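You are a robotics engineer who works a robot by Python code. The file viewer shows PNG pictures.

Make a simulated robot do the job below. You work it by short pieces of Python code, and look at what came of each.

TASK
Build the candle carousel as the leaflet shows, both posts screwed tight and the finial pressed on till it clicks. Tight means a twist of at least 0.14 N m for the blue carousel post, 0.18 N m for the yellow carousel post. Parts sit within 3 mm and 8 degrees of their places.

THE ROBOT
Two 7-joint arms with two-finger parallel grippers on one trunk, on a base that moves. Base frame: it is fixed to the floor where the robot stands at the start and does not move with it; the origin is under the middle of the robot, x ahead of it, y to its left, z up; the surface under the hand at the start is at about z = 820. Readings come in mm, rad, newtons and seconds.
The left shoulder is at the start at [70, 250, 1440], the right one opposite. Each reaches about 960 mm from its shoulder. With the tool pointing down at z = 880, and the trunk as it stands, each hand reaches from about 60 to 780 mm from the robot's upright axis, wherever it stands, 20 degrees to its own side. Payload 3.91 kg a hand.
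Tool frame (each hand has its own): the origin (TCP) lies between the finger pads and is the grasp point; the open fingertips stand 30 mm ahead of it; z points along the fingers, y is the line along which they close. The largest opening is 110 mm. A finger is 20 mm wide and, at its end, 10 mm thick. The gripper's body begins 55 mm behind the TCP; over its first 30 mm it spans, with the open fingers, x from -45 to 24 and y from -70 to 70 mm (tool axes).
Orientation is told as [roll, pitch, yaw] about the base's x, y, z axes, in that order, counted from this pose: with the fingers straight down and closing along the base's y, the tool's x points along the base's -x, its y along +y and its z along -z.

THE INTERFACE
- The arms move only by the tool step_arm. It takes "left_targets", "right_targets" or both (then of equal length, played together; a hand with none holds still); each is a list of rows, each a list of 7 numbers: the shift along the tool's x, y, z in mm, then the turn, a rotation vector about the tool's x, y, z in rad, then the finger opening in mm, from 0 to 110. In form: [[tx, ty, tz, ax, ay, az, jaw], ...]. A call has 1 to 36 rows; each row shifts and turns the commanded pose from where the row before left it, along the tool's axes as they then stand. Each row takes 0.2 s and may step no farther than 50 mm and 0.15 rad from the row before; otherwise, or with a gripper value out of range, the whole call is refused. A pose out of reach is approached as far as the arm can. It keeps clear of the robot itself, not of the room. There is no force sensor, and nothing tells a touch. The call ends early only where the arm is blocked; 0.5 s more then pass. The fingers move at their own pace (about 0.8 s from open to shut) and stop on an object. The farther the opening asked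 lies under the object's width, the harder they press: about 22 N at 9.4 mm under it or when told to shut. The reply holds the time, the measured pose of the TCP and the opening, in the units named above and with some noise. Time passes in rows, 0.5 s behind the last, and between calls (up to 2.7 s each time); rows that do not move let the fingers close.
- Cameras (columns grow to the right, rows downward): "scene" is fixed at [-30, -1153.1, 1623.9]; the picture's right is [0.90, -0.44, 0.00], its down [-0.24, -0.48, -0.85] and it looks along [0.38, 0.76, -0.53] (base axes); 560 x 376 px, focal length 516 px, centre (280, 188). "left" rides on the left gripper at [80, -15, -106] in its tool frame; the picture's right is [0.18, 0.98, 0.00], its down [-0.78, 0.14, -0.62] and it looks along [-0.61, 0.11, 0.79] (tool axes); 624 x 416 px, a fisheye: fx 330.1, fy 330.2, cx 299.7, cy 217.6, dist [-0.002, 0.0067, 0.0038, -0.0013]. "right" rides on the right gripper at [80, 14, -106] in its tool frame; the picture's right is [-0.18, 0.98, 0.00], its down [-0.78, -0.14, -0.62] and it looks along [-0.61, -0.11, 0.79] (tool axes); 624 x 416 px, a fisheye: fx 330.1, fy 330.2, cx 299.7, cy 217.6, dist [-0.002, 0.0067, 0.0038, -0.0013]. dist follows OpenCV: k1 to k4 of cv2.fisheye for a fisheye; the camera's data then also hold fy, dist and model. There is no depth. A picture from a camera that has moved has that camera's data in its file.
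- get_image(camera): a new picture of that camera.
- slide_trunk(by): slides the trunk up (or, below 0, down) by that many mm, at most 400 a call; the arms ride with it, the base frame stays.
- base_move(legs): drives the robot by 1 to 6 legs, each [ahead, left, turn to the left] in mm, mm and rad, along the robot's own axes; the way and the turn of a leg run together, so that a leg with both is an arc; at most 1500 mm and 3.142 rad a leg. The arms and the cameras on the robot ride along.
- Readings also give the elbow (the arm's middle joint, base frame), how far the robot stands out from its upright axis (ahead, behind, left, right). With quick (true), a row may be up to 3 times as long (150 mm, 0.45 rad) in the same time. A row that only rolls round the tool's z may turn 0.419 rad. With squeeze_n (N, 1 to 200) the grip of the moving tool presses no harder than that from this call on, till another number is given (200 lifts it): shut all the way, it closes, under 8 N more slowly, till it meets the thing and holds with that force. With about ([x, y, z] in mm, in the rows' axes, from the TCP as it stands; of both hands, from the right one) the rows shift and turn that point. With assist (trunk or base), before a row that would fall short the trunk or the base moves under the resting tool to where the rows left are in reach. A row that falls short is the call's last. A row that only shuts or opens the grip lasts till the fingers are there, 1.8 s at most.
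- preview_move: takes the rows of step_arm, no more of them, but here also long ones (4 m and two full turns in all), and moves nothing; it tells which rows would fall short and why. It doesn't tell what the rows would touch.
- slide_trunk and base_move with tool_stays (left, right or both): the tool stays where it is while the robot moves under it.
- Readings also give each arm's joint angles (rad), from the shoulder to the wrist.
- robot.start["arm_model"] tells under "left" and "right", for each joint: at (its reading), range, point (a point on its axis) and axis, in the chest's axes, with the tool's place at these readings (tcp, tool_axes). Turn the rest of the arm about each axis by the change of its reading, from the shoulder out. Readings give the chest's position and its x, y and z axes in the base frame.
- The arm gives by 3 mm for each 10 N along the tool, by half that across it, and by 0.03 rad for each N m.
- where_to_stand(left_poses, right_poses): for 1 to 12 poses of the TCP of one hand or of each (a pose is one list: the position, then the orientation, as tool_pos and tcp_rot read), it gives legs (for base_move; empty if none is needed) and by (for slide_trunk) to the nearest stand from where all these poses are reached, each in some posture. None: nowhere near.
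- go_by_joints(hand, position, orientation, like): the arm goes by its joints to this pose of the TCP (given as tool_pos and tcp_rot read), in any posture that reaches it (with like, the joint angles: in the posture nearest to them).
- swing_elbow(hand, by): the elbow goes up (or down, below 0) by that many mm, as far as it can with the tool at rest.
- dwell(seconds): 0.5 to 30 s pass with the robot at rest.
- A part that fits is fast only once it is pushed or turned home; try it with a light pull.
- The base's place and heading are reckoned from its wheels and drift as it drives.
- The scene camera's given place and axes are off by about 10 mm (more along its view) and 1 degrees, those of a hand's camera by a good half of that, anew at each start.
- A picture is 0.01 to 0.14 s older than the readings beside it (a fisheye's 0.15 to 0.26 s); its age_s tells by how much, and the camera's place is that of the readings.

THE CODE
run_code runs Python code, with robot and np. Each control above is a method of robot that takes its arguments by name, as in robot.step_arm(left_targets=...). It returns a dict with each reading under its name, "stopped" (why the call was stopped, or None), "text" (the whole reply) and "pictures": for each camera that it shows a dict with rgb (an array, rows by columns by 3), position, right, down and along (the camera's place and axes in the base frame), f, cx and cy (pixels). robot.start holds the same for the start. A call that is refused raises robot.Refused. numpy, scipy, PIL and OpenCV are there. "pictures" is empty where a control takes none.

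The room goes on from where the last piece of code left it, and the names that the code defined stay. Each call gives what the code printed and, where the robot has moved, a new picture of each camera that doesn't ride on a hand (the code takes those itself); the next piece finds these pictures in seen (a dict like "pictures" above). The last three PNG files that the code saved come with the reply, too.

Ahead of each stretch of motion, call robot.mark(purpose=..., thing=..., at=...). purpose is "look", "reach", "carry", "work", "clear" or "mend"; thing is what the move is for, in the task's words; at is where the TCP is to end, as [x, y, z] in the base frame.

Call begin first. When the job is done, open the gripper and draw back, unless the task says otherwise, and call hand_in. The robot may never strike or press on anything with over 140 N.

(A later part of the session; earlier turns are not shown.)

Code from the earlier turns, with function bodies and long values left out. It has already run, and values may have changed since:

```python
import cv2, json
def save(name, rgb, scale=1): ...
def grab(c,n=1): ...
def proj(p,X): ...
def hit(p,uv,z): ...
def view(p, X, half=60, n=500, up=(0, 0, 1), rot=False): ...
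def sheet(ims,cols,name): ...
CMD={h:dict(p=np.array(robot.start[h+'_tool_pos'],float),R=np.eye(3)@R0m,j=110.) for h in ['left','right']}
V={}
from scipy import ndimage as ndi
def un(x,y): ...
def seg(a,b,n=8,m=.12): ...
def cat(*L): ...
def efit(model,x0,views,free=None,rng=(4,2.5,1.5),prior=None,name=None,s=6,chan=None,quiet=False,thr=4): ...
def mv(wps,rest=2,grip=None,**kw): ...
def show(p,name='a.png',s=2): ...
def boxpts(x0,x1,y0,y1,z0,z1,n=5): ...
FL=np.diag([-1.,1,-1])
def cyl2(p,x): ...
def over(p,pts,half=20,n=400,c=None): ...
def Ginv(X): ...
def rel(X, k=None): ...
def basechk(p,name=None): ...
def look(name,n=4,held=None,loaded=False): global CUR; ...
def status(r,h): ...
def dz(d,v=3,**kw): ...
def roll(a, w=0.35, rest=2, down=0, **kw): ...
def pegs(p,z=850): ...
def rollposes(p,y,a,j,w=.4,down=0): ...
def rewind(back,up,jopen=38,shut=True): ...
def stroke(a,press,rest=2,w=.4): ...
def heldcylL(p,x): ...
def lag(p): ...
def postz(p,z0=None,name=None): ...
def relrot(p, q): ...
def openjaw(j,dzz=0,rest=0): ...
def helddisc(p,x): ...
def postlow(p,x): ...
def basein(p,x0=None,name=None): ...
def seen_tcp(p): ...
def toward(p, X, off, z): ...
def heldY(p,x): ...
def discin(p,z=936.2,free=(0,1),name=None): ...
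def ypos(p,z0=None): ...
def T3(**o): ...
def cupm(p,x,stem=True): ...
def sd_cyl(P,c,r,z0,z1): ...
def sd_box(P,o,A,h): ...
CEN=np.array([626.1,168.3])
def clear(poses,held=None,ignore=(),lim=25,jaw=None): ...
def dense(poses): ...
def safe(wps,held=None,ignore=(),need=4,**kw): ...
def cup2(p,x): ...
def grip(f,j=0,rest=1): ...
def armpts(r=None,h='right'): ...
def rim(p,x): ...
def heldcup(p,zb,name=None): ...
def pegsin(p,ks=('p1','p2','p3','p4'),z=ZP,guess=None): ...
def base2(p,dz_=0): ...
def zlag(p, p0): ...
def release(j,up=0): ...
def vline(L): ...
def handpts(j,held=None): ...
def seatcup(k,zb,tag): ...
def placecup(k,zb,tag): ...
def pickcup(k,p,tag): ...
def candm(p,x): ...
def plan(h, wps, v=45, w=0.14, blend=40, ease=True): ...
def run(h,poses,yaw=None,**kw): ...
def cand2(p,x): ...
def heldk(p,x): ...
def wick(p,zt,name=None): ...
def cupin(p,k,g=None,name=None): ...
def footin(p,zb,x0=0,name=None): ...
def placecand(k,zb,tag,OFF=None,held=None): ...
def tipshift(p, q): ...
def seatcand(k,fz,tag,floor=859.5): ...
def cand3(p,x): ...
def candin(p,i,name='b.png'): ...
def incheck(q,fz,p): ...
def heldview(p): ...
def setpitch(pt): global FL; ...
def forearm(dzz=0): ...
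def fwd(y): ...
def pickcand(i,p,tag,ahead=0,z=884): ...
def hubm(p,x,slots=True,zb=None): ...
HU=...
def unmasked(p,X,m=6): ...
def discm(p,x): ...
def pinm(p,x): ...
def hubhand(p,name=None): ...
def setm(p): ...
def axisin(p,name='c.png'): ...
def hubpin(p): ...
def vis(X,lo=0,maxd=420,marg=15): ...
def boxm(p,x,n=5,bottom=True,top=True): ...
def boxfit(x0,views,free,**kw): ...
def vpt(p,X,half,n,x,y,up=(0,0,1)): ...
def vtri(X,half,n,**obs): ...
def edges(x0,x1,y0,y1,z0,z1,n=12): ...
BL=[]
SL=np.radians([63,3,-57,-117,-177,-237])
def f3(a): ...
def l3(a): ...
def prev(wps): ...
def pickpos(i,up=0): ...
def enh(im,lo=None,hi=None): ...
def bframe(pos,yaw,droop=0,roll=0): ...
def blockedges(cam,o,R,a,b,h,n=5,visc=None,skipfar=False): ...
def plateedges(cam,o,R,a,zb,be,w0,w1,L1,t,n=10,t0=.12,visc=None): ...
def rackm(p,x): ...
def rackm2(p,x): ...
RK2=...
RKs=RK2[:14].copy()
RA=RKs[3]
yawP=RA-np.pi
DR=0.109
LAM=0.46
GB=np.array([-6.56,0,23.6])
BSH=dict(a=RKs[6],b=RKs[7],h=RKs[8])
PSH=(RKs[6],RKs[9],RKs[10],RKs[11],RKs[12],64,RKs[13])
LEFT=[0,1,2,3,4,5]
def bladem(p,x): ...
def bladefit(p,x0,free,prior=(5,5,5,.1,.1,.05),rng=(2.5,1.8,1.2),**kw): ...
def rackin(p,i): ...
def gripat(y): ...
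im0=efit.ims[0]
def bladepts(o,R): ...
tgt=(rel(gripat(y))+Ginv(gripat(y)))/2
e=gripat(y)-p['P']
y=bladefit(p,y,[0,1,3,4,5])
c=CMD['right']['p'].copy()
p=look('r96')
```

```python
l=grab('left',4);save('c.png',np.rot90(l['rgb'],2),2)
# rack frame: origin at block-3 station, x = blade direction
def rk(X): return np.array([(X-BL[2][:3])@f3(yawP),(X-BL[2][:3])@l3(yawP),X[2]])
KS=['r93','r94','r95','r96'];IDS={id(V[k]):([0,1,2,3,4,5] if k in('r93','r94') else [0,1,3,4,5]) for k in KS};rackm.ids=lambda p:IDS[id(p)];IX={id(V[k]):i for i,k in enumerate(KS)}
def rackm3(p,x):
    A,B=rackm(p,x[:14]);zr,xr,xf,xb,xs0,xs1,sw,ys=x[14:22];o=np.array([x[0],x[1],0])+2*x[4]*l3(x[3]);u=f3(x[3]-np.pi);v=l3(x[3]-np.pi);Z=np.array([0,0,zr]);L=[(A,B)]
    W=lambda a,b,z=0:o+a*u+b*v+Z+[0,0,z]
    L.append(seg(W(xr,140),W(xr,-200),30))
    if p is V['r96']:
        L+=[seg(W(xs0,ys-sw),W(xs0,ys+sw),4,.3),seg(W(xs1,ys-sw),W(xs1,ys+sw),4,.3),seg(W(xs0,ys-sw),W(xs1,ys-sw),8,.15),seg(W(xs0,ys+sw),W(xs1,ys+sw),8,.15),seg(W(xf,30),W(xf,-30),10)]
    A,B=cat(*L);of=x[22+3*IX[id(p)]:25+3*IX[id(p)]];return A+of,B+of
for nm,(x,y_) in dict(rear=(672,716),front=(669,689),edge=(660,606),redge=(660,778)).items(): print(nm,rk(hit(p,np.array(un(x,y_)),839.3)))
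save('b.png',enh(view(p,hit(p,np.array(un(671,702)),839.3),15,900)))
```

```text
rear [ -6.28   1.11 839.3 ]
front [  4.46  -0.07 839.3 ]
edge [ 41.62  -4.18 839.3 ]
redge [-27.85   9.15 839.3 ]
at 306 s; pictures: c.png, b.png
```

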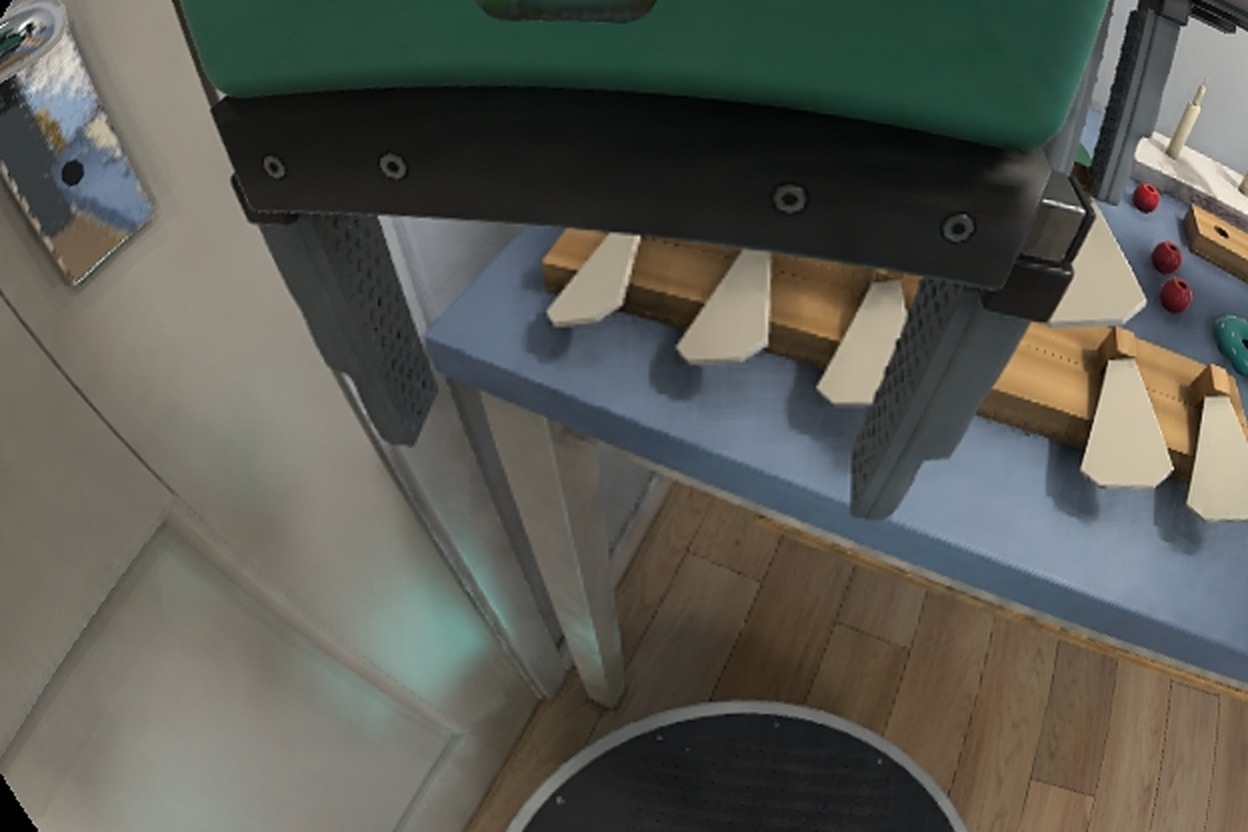

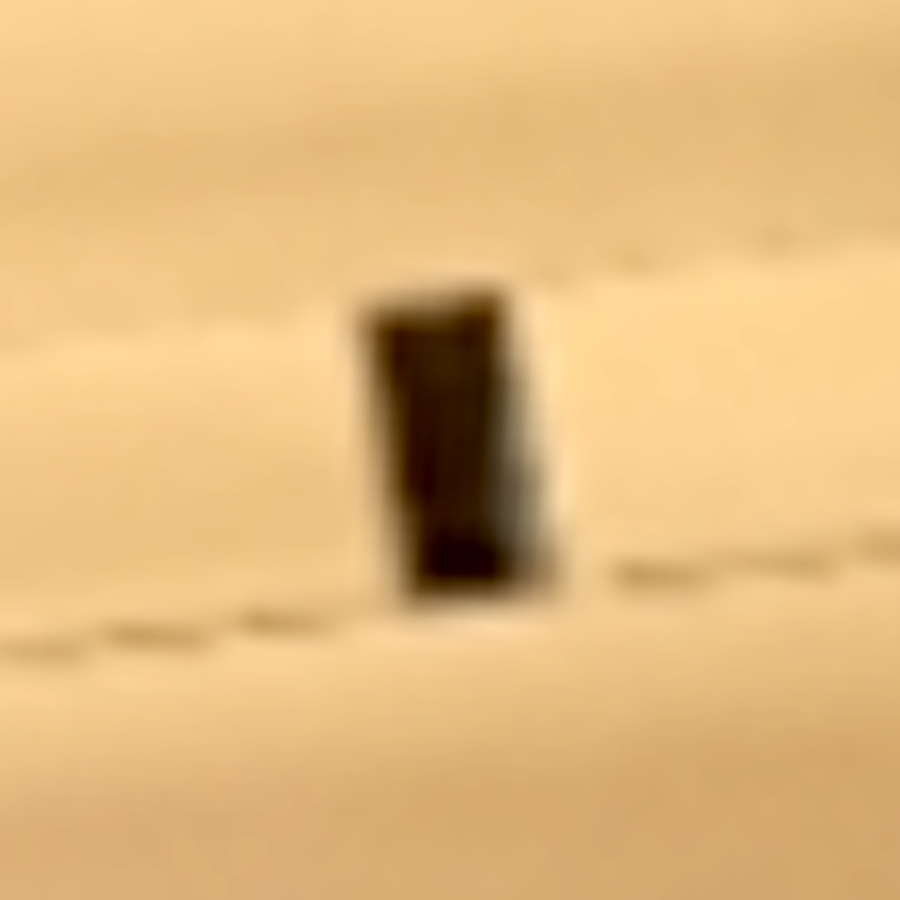

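```python
KS=['r93','r94','r95','r96','r60','r77','r0','r86'];IDS={id(V[k]):([0,1,2,3,4,5] if k in('r93','r94') else [0,1,3,4,5]) for k in KS}
IDS.update({id(V['r60']):[0,1,2,3],id(V['r77']):[0,1,2,3],id(V['r0']):[0,1,2],id(V['r86']):[0]});IX={id(V[k]):i for i,k in enumerate(KS)};rackm.ids=lambda p:IDS[id(p)]
def rackm3(p,x):
    A,B=rackm(p,x[:14]);zr,xr,xf,ye,xs0,xs1,sw,ys=x[14:22];o=np.array([x[0],x[1],0])+2*x[4]*l3(x[3]);u=f3(x[3]-np.pi);v=l3(x[3]-np.pi);Z=np.array([0,0,zr]);L=[(A,B)]
    W=lambda a,b,z=0:o+a*u+b*v+Z+[0,0,z]
    ids=IDS[id(p)];ya,yb=150,max(-200,120-60*max(ids)-20)
    L.append(seg(W(xr,ya),W(xr,yb),25,.02));L.append(seg(W(xr,ye),W(xf,ye),8))
    if p is V['r96']:
        L+=[seg(W(xs0,ys-sw),W(xs0,ys+sw),5,.3),seg(W(xs1,ys-sw),W(xs1,ys+sw),5,.3),seg(W(xs0,ys-sw),W(xs1,ys-sw),8,.15),seg(W(xs0,ys+sw),W(xs1,ys+sw),8,.15),seg(W(xf,30),W(xf,-30),10)]
    for i in ids[:3]: L.append(seg(W(xf,120-60*i-22),W(xf,120-60*i-34),3))
    A,B=cat(*L);of=x[22+3*IX[id(p)]:25+3*IX[id(p)]];return A+of,B+of
x0=np.r_[RKs,839.3,-28.5,41.5,155,-6.8,4.3,2.2,0.5,np.zeros(3*len(KS))];x0[22:25]=[-1.2,.1,-.4];x0[25:28]=[-.6,-.2,-.3]
RK3=efit(rackm3,x0,[V[k] for k in KS],rng=(5,3,2,1.5,1.2),thr=2,prior=[5,5,5,.05,1,.1,2,2,2,3,.2,3,3,1]+[3,3,3,10,2,2,1,2]+[.4]*(3*len(KS)),quiet=True)
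np.set_printoptions(precision=3);print(RK3[:14],RK3[14:22]);np.set_printoptions(precision=2);print(RK3[22:].reshape(-1,3))
sheet([over(V[k],rackm3(V[k],RK3)[0],70,600,c=BL[i][:3]-[0,0,15]) for k,i in(('r96',2),('r96',0),('r95',2),('r94',0),('r0',0),('r77',1))],3,'a.png')
```

```text
[435.42   -1.261 859.479   0.217  59.863   0.107   7.715   5.551  19.628  -5.618   0.448   6.582  20.357   0.657] [839.894 -32.462  37.023 154.715  -8.647   3.197   2.372  -0.02 ]
[[-1.22  0.2  -0.47]
 [-0.66 -0.13 -0.4 ]
 [-1.26 -0.47  0.13]
 [-2.22 -0.5  -1.09]
 [ 0.07  0.15  0.02]
 [ 0.15 -0.36  0.07]
 [-0.09  0.1   0.27]
 [ 0.84  0.44 -0.09]]
at 306 s; pictures: a.png
```

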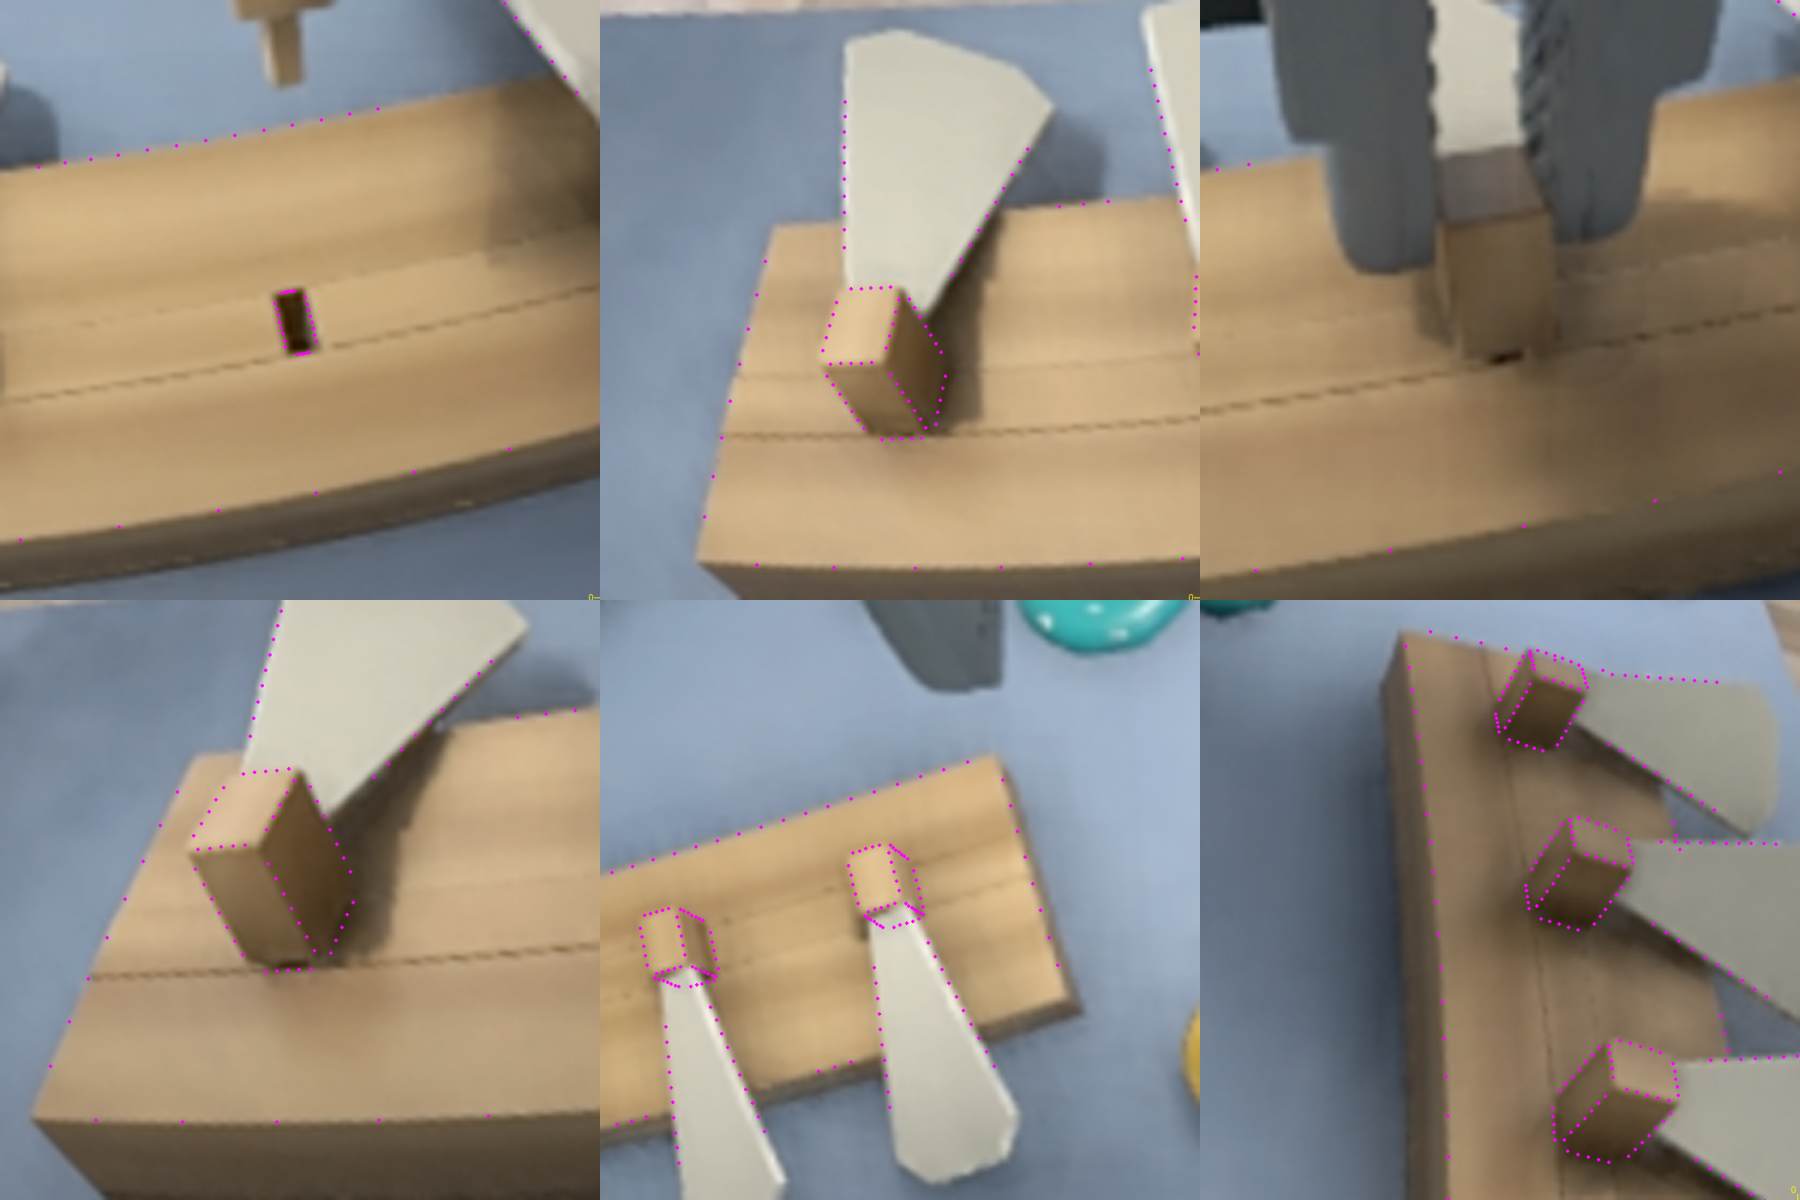

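```python
RKs=RK3[:14].copy();RKX=RK3[14:22].copy();RA=RKs[3];yawP=RA-np.pi;DR=0.108
BSH=dict(a=RKs[6],b=RKs[7],h=RKs[8]);PSH=(RKs[6],RKs[9],RKs[10],RKs[11],RKs[12],64,RKs[13])
for i in range(6): BL[i]=np.r_[RKs[:3]+i*RKs[4]*l3(RA),RA,7.8,5.6,19.4]
setpitch(-LAM)
def inhand(p,X): return FL.T@(p['Rt'].T@(np.asarray(X)-p['P']))
def inworld(p,x): return p['P']+p['Rt']@FL@np.asarray(x)
o95=inhand(V['r95'],BL[2][:3]+RK3[28:31]);print('block in hand by rack',o95)
def heldm(p,x):
    # x: pos3, yaw, droop, roll, a, b, h, ta, tb, tl, tip x, tip z
    o,R=bframe(x[:3],*x[3:6]);a,b,h,ta,tb,tl,xt=x[6:13];L=[]
    L+=[seg([a,-b,0],[a,b,0],6,.25),seg([-a,-b,0],[-a,b,0],6,.2),seg([-a,-b,-h],[-a,-tb-1,-h],3,.3),seg([-a,b,-h],[-a,tb+1,-h],3,.3),
        seg([-a,-b,-7],[-a,-b,-h],8,.12),seg([a,b,-h],[-a,b,-h],6,.15)]
    if heldm.tab:
        L+=[seg([-ta,-tb,-h-3],[-ta,-tb,-h-tl],8,.12),seg([ta,tb,-h-tl],[-ta,tb,-h-tl],5,.2),seg([-ta,-tb,-h-tl],[-ta,tb,-h-tl],5,.3)]
    e=np.array([0,np.cos(RKs[10]),np.sin(RKs[10])]);L.append(seg(np.array([xt,0,RKs[9]+.8])+7*e,np.array([xt,0,RKs[9]+.8])-7*e,5,.1))
    A,B=cat(*L);return o+A@R.T,o+B@R.T
heldm.tab=True
def hview(p): q=heldview(p);return q
HB=np.r_[o95,0,0,0,7.8,5.8,19.8,5,1.5,14,74]
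ims=[]
heldm.tab=False;x=efit(heldm,HB,[hview(V['r95'])],free=[0,1,5,6,7,8,12],rng=(5,3,2,1.2),thr=2,prior=[2,2,2,.05,.05,.05,.5,.5,.5,1,1,3,10]);ims.append(efit.ims[0]);HB[12]=x[12]
heldm.tab=True;x=efit(heldm,HB,[hview(V['r96'])],free=[0,1,4,5,6,7,8,10,11],rng=(4,3,2,1.2),thr=2,prior=[2,2,2,.05,.05,.05,.5,.5,.5,1,1,3,10]);ims.append(efit.ims[0]);print(np.round(x,3).tolist())
q=hview(V['r96']);ims=[cv2.resize(i,(700,700)) for i in ims]+[over(q,heldm(q,x)[0],25,700,c=x[:3]-[0,0,22])];sheet(ims,3,'a.png')
```

```text
block in hand by rack [  7.44   0.26 -23.23]
fit [  8.74  -0.47 -23.23   0.     0.    -0.02   6.94   5.62  21.64   5.     1.5   14.    72.67] med res 0.18 n ['31/37']
fit [  7.81  -0.13 -23.23   0.     0.    -0.     7.79   5.53  18.15   5.     1.5   13.55  72.67] med res 0.11 n ['51/55']
[7.813, -0.134, -23.229, 0.0, 0.004, -0.004, 7.785, 5.525, 18.153, 5.0, 1.501, 13.554, 72.672]
at 306 s; pictures: none, as the robot has not moved
```

View /workdir/runs/start0/a.png

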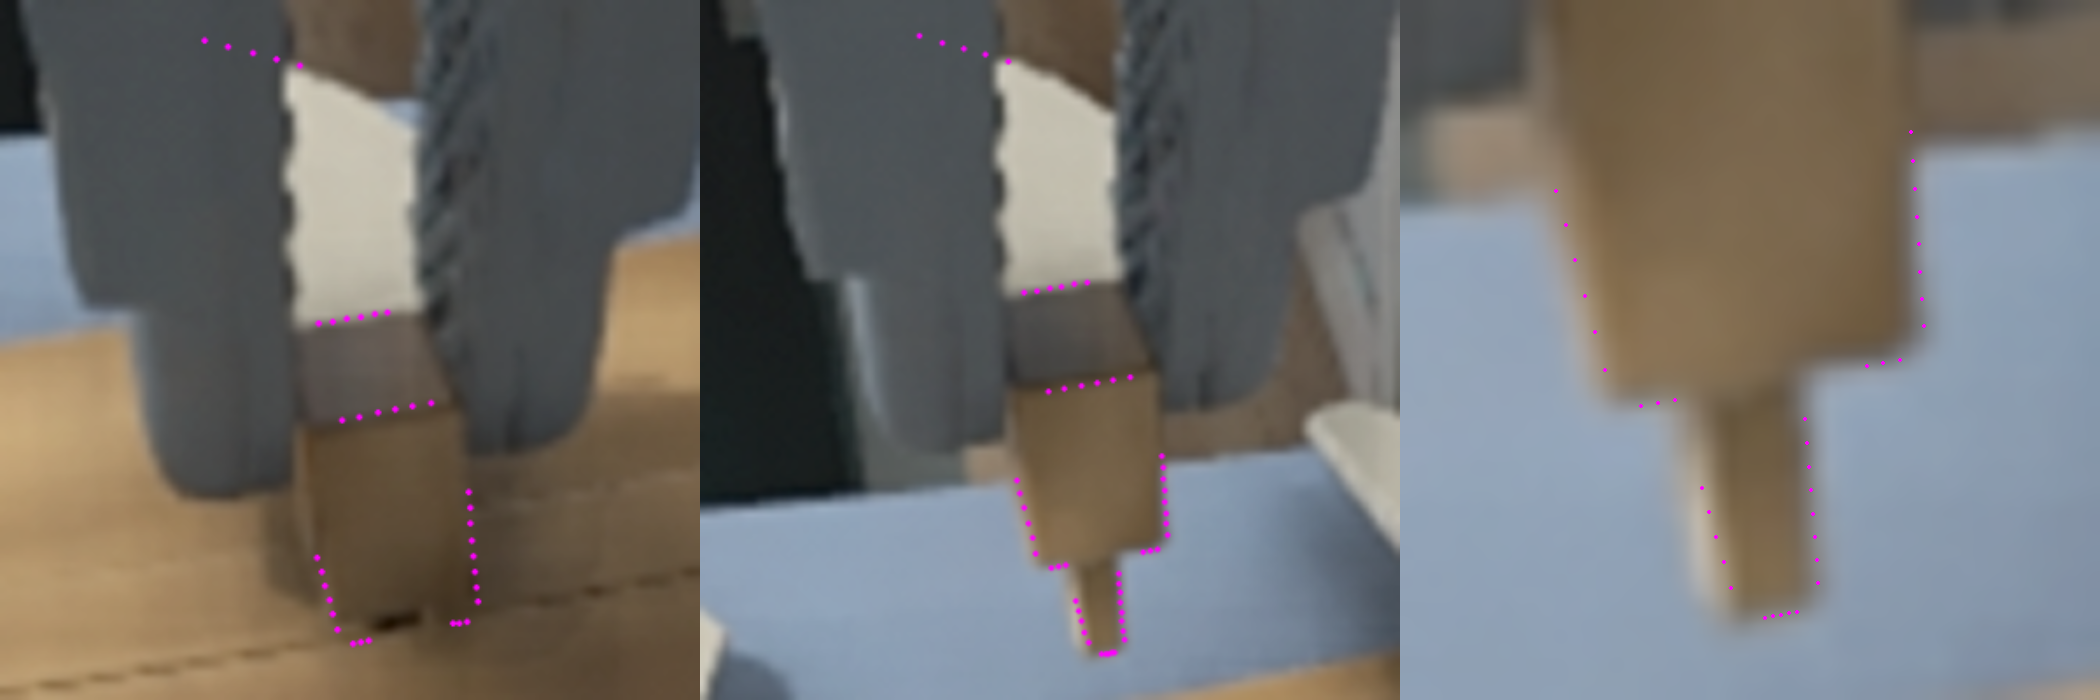

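```python
HB=x.copy();HB[10]=1.6
TAB=np.array([7.4,0.0,-54.5]);HC=np.array([626.6,168.0]);HZ=1027.0;TH0=np.radians(2.8)
SL=TH0+np.radians([60,0,-60,-120,-240,-180])
def heldpts(): return bladepts(HB[:3],np.eye(3))@FL.T
def slotpose(th,h): return np.r_[HC,HZ+h-TAB[2]]+(23-TAB[0])*f3(th)
th=SL[0];HELD=heldpts();c=CMD['right']['p'].copy()
safe([(Ginv([425,122,1080]),-2.3,None,-0.40),(Ginv([570,160,1122]),-0.2,None,-LAM),(Ginv(slotpose(th,30)),th-.15,None),(Ginv(slotpose(th,9)),th,None)],held=HELD,ignore=('rack',),blend=60,rest=3)
def lookb(name,**kw):
    p=look(name,**kw);m=p['mask'].astype(np.uint8);q=heldview(p);o=HB[:3]
    for b in(o+boxpts(-8,8,-6,6,-18.5,0,4),o+boxpts(-5,5,-1.7,1.7,-32,-18,4),bladepts(o,np.eye(3))[-75:]):
        mm=np.zeros_like(m);cv2.fillConvexPoly(mm,cv2.convexHull(proj(q,b).astype(np.int32)),1);m|=cv2.dilate(mm,np.ones((5,5),np.uint8))
    p['mask']=m>0;return p
p=lookb('r97');show(p,'a.png')
```

```text
clearances {'post': 21.5, 'pin': 13.2, 'hub': 6.2}
t=312.9 pos [634.7, 178.7, 1090.6] rpy [-0.001, -0.457, 1.094] grip 11.7 q [ 1.68  0.39 -2.2   1.87 -2.15  0.7  -2.03] el [ 664. -193. 1470.]
  r97: TCP [ 634.16  180.28 1091.04] read-cmd [ 0.6  -2.24  0.76] rot [-1.7  -0.33 -1.94]
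at 313 s; pictures: scene, a.png
```

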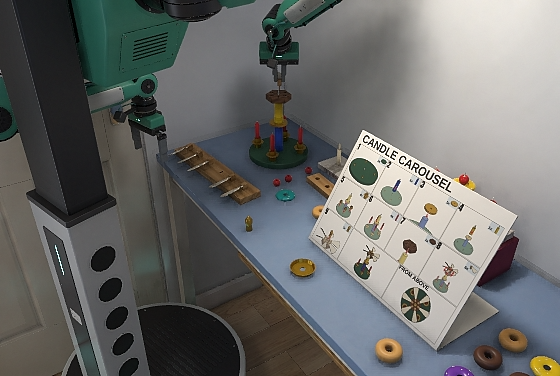

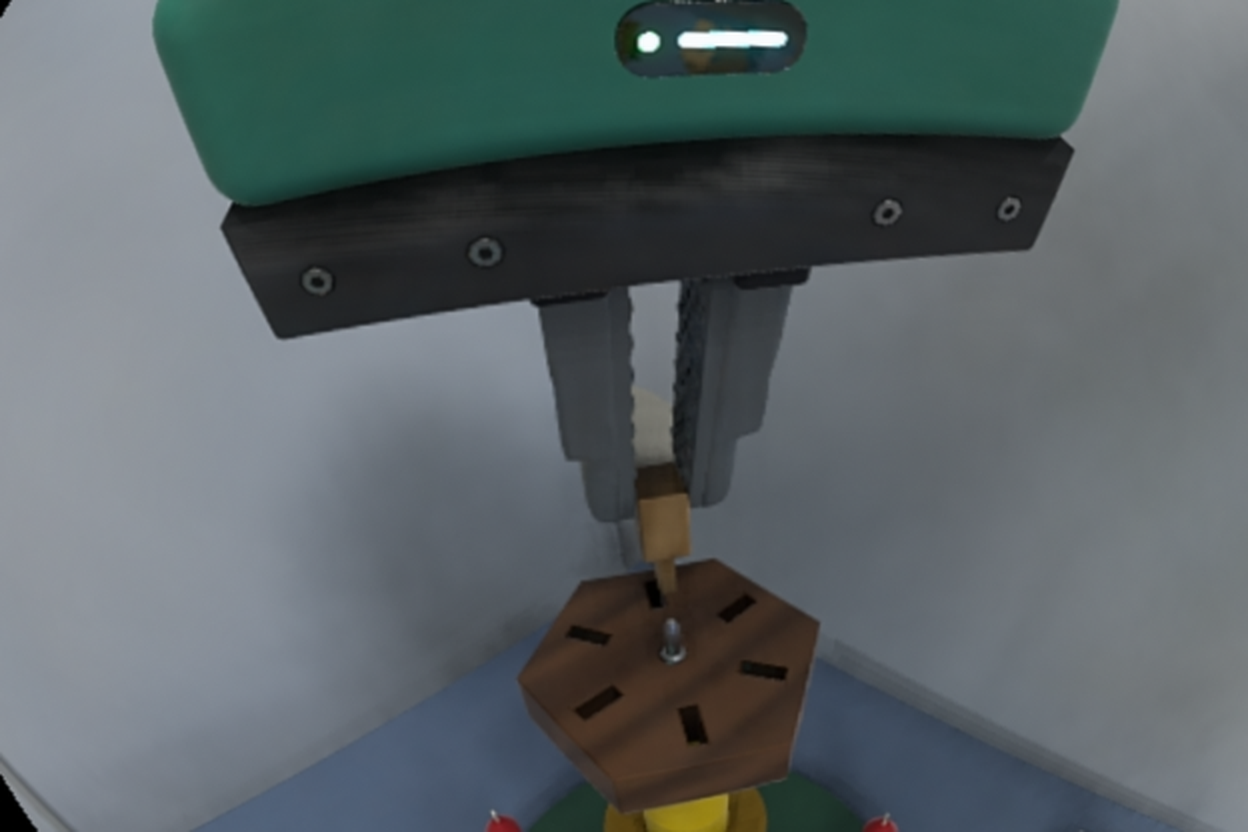

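```python
def hubin(p,th,name=None,free=(0,1,2,3),rng=(5,3,2,1.2)):
    return efit(hubm,np.r_[HC,HZ,th,HU[4:]],[p],free=list(free),rng=rng,quiet=True,name=name,prior=[5,5,3,.3]+[1]*6,thr=2.5)
a=hit(p,np.array(un(654,594)),HZ);b=hit(p,np.array(un(693,724)),HZ);t0=np.arctan2(*(a-b)[[1,0]]);print(np.degrees(t0),(a+b)/2)
H=hubin(p,t0);im0=efit.ims[0];print(H[:3],np.degrees(H[3]))
def heldfit(p,free=(0,1,4,5)):
    return efit(heldm,HB,[hview(p)],free=list(free),rng=(2,1.5,1.2),thr=2,prior=[1,1,1,.05,.03,.03,.5,.5,.5,1,1,3,10],quiet=True)
x=heldfit(p);print(np.round(x[:6]-HB[:6],3))
sheet([cv2.resize(im0,(800,800)),cv2.resize(efit.ims[0],(800,800))],2,'b.png')
sheet([enh(view(V[k],inworld(V[k],[7,0,-32]),32,700)) for k in('r95','r96','r97')],3,'c.png')
```

```text
63.50283693858034 [ 626.97  171.71 1027.  ]
[ 626.41  170.87 1028.06] 62.98658707067769
[ 0.19  0.13  0.    0.    0.01 -0.01]
at 313 s; pictures: b.png
```

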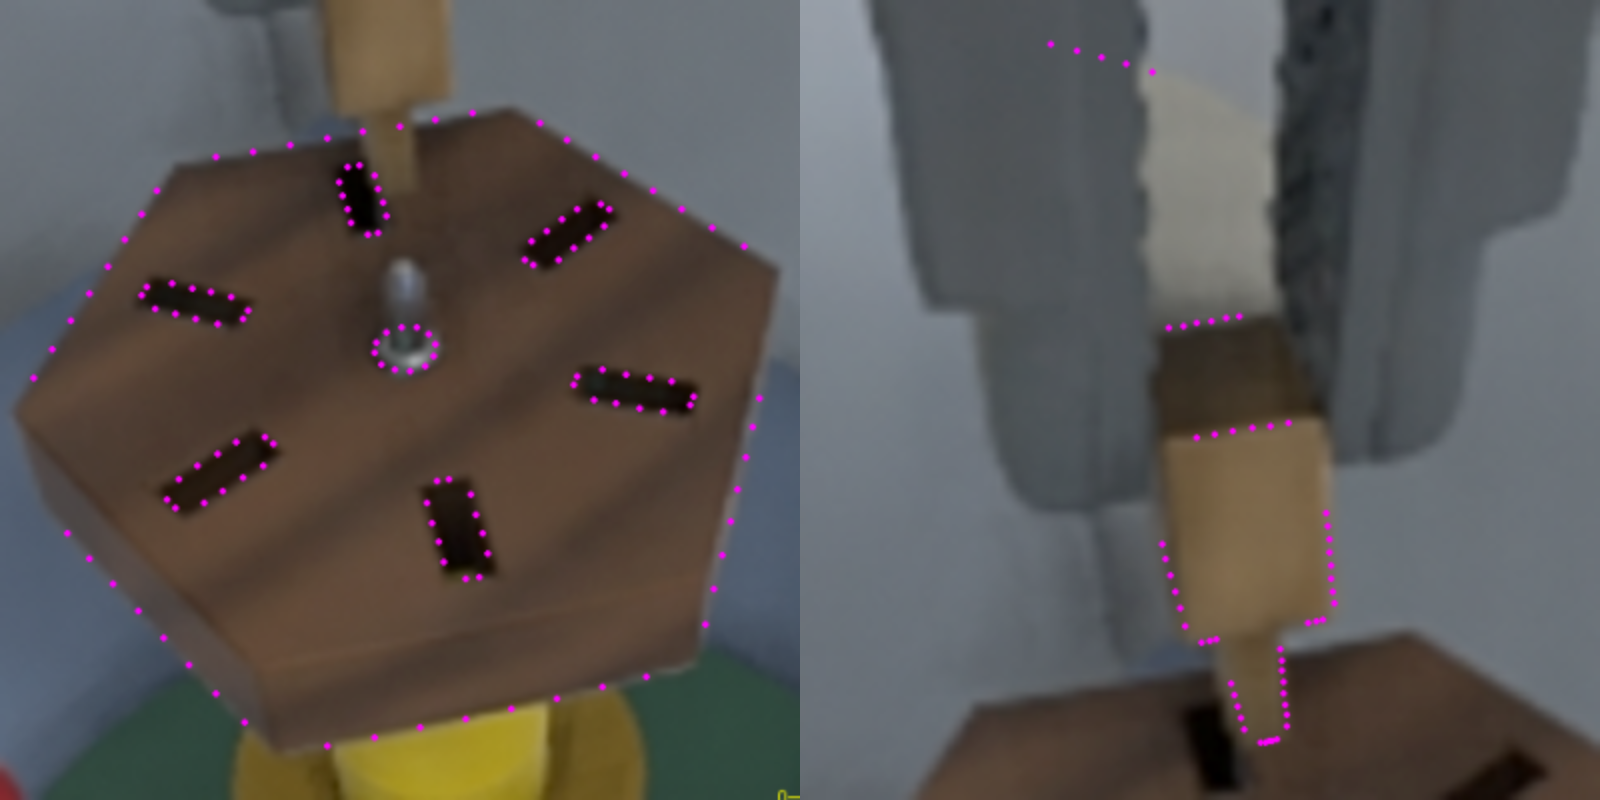

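View /workdir/runs/start0/c.png

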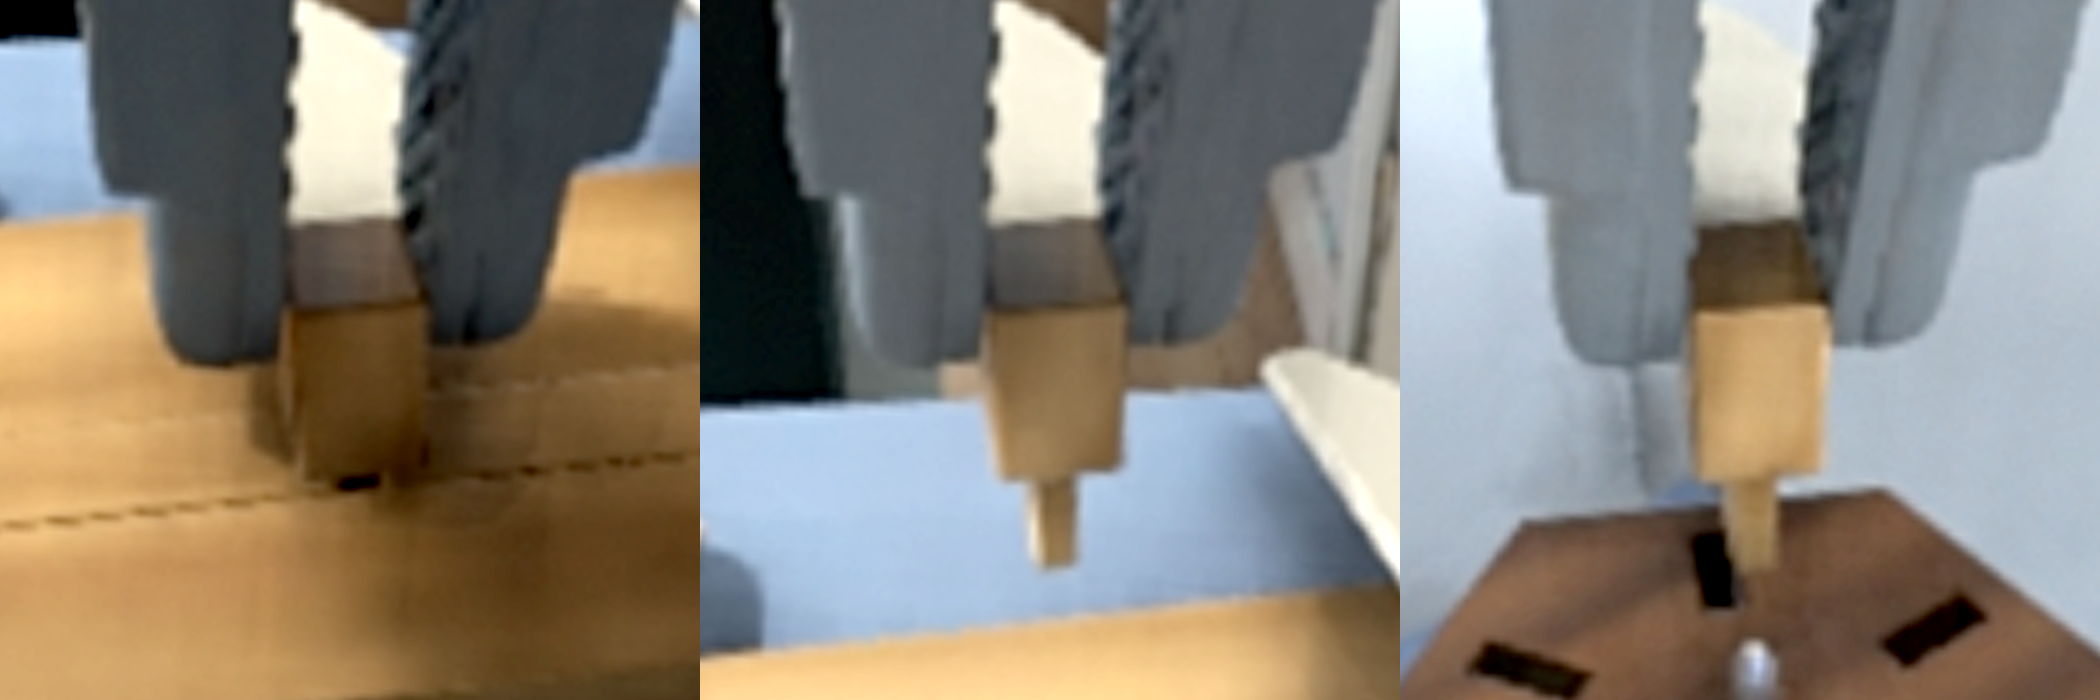

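```python
TCOR=np.array([-0.35,0.15,0.35])
def tabslot(p,th,name='b.png',Hz=None):
    H=hubin(p,th);x=heldfit(p);o,R=bframe(x[:3],*x[3:6]);tb=o+R@[0,0,-x[8]-x[11]]+TCOR
    T=inworld(p,tb);S=H[:3]+HU[6]*f3(H[3]);Rw=p['Rt']@FL@R;yw=np.arctan2(Rw[1,0],Rw[0,0]);dy=(H[3]-yw+np.pi)%(2*np.pi)-np.pi
    e=S-T;print(f"  hub {H[:3]} {np.degrees(H[3]):.1f} held {np.round(x[:6]-HB[:6],3).tolist()} | err fwd {e@f3(H[3]):.2f} left {e@l3(H[3]):.2f} height {-e[2]:.2f} yaw {dy:.3f} tilt {np.round(Rw[2,:2],3).tolist()}")
    if name:
        E=edges(-5,5,-1.6,1.6,0,0,7)@Rw.T+T;F=E.copy();F[:,2]=S[2]
        sheet([over(p,np.r_[E,F],22,600,c=S+[0,0,3]),enh(view(p,S+[0,0,4],12,600)),cv2.resize(over(p,hubm(p,H)[0],90,600),(600,600))],3,name)
    return e,dy,H
e,dy,H=tabslot(p,th,None)
c=CMD['right']['p'].copy()
mv([(c+e*[1,1,0]+[0,0,-2],CMD['right']['yaw']+dy,None),(c+e+[0,0,2.2],None,None)],v=3,ease=False,rest=3,blend=1)
p=lookb('r98');e,dy,H=tabslot(p,th)
```

```text
hub [ 626.11  168.72 1029.  ] 60.3 held [0.187, 0.128, 0.0, 0.0, 0.014, -0.007] | err fwd 2.07 left 1.26 height 7.44 yaw -0.041 tilt [-0.021, -0.012]
t=314.2 pos [634.5, 184.6, 1086.7] rpy [0.003, -0.455, 1.052] grip 11.7 q [ 1.66  0.38 -2.19  1.85 -2.17  0.73 -1.98] el [ 665. -191. 1463.]
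  r98: TCP [ 633.97  184.39 1085.73] read-cmd [0.45 0.15 0.67] rot [-2.    3.41 -0.44]
  hub [ 626.63  166.78 1027.36] 62.9 held [0.095, 0.191, 0.0, 0.0, 0.028, -0.005] | err fwd -2.30 left -1.20 height 3.77 yaw 0.044 tilt [-0.037, -0.007]
at 314 s; pictures: scene, b.png
```

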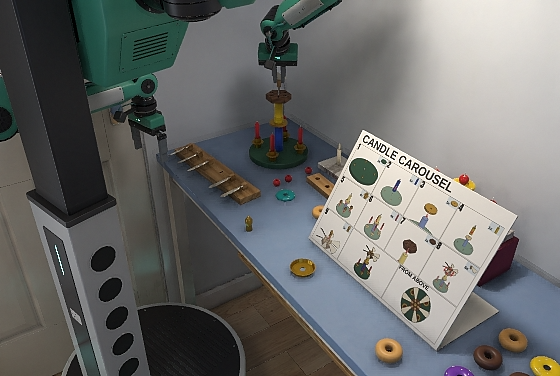

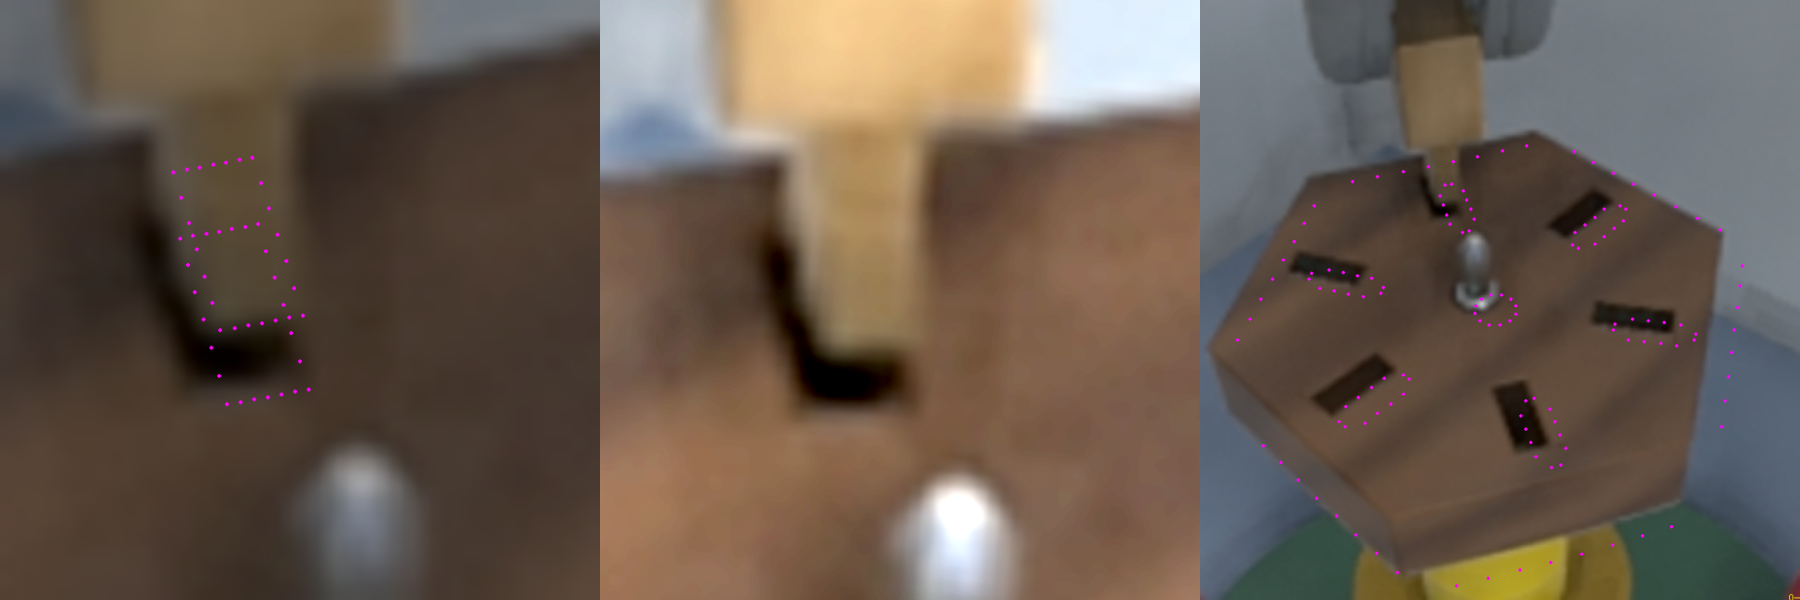

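```python
def gradim(p):
    if 'gr' not in p:
        im=np.log(p['rgbf']+12);p['gr']=np.stack([ndi.gaussian_filter(im,(1,1,0),order=(0,1,0)),ndi.gaussian_filter(im,(1,1,0),order=(1,0,0))],-1)
    return p['gr']
def coarse(p,A,B,rng=6,step=.6,occl=None):
    # best horizontal shift of model edge points by image gradient
    g=gradim(p);a=proj(p,A);t=proj(p,B)-a;t/=np.linalg.norm(t,axis=1,keepdims=True);nn=np.c_[-t[:,1],t[:,0]]
    Jx=proj(p,A+[1,0,0])-a;Jy=proj(p,A+[0,1,0])-a;d=np.arange(-rng,rng+.01,step);DX,DY=np.meshgrid(d,d);DX=DX.ravel();DY=DY.ravel()
    uv=a[None]+DX[:,None,None]*Jx[None]+DY[:,None,None]*Jy[None];u=np.clip(np.round(uv[...,0]).astype(int),0,623);v=np.clip(np.round(uv[...,1]).astype(int),0,415)
    s=np.linalg.norm(np.einsum('knca,na->knc',g[v,u],nn),axis=-1);s=np.minimum(s,.3)*~p['mask'][v,u];s=s.mean(1);k=s.argmax();return s[k],np.array([DX[k],DY[k]])
def hubin(p,th,name=None,free=(0,1,2,3),model=None,dth=.15,z=None):
    model=model or hubm;best=None;z=HZ+.7 if z is None else z
    for t in th+np.arange(-dth,dth+.001,.03):
        x=np.r_[HC,z,t,HU[4:]];s,d=coarse(p,*model(p,x));x[:2]+=d
        if best is None or s>best[0]: best=(s,x)
    return efit(model,best[1],[p],free=list(free),rng=(2.5,1.8,1.2),quiet=True,name=name,prior=[5,5,3,.3]+[1]*6,thr=2.5)
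for k in('r97','r98'): e,dy,H=tabslot(V[k],th)
sheet([enh(view(V[k],inworld(V[k],[7,0,-30]),32,600)) for k in('r96','r97','r98')],3,'c.png')
```

```text
hub [ 626.41  170.89 1028.05] 63.0 held [0.187, 0.128, 0.0, 0.0, 0.014, -0.007] | err fwd 4.21 left 2.95 height 8.39 yaw 0.006 tilt [-0.021, -0.012]
  hub [ 626.14  170.58 1027.96] 62.8 held [0.095, 0.191, 0.0, 0.0, 0.028, -0.005] | err fwd 0.87 left 0.92 height 3.17 yaw 0.043 tilt [-0.037, -0.007]
at 314 s; pictures: b.png, c.png
```

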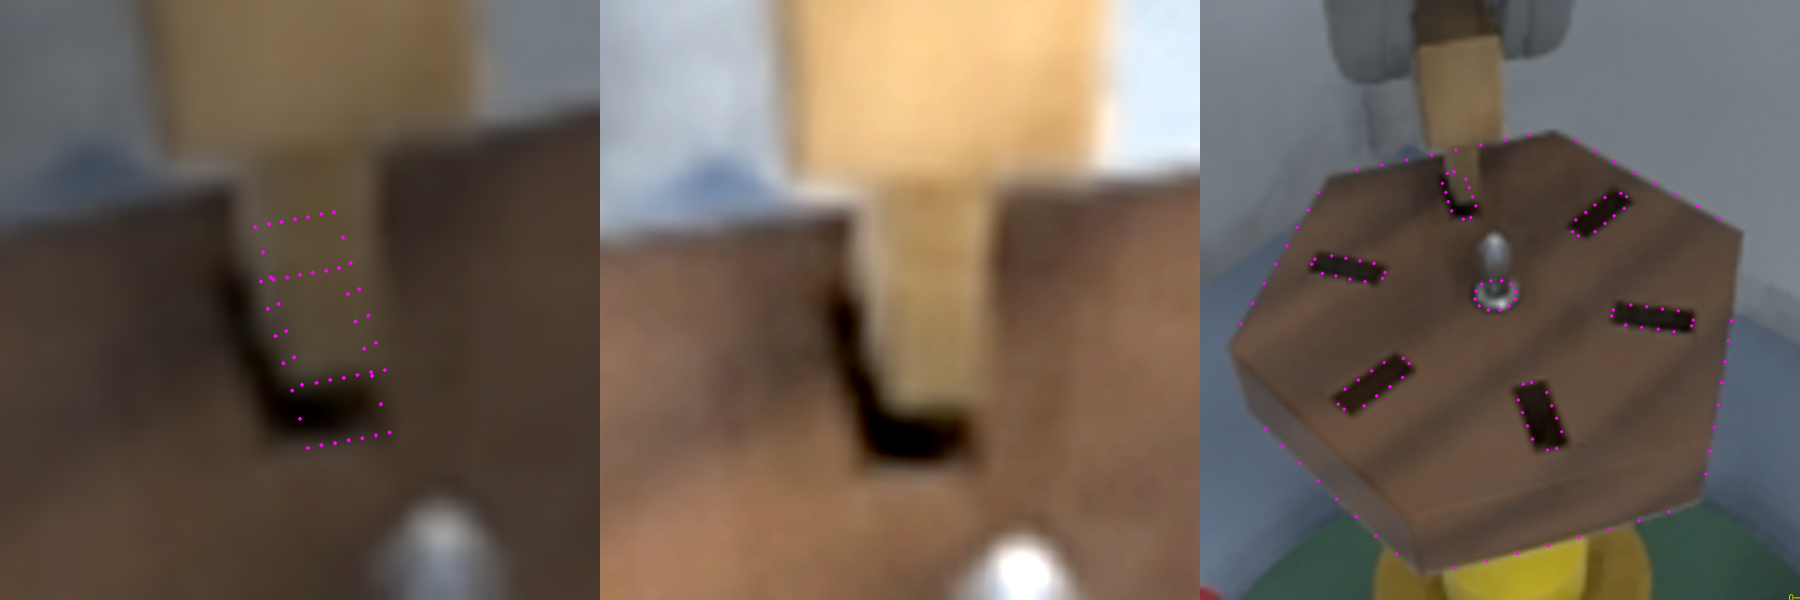

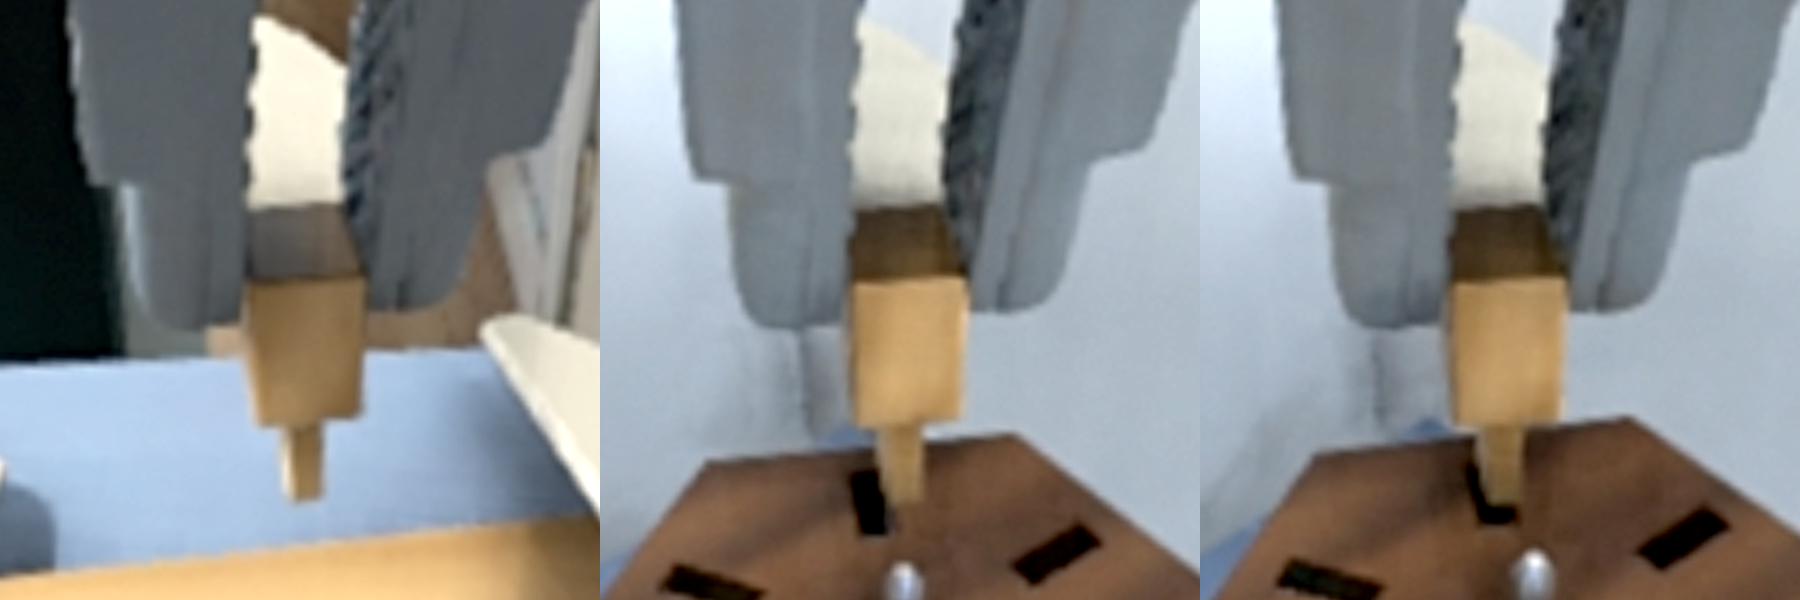

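```python
HB[4]=0.012
def heldfit(p,free=(0,1,4,5)):
    return efit(heldm,HB,[hview(p)],free=list(free),rng=(2,1.5,1.2),thr=2,prior=[1,1,1,.05,heldfit.pd,.03,.5,.5,.5,1,1,3,10],quiet=True)
heldfit.pd=.002
def trim(e,dy,h,v=2,rest=3):
    c=CMD['right']['p'].copy();y=CMD['right']['yaw'];d=e*[1,1,0]-dy*TAB[0]*l3(y)
    return mv([(c+d+[0,0,e[2]+h],y+dy,None)],v=v,ease=False,rest=rest)
e,dy,H=tabslot(p,th,None);trim(e,dy,1.2)
p=lookb('r99');e,dy,H=tabslot(p,th)
```

```text
hub [ 626.14  170.58 1027.96] 62.8 held [-0.519, 0.346, 0.0, 0.0, -0.0, -0.01] | err fwd 0.85 left 0.94 height 3.15 yaw 0.043 tilt [-0.017, -0.013]
t=315.3 pos [633.5, 185.2, 1082.1] rpy [-0.006, -0.451, 1.098] grip 11.7 q [ 1.66  0.37 -2.2   1.84 -2.16  0.7  -2.02] el [ 665. -183. 1466.]
  r99: TCP [ 633.61  185.66 1082.78] read-cmd [ 0.18  0.49 -0.72] rot [-7.58 -2.09 -1.66]
  hub [ 626.73  171.24 1027.12] 63.2 held [0.038, 0.06, 0.0, 0.0, 0.001, 0.001] | err fwd 0.32 left -0.01 height 1.03 yaw 0.008 tilt [-0.02, -0.008]
at 315 s; pictures: scene, b.png
```

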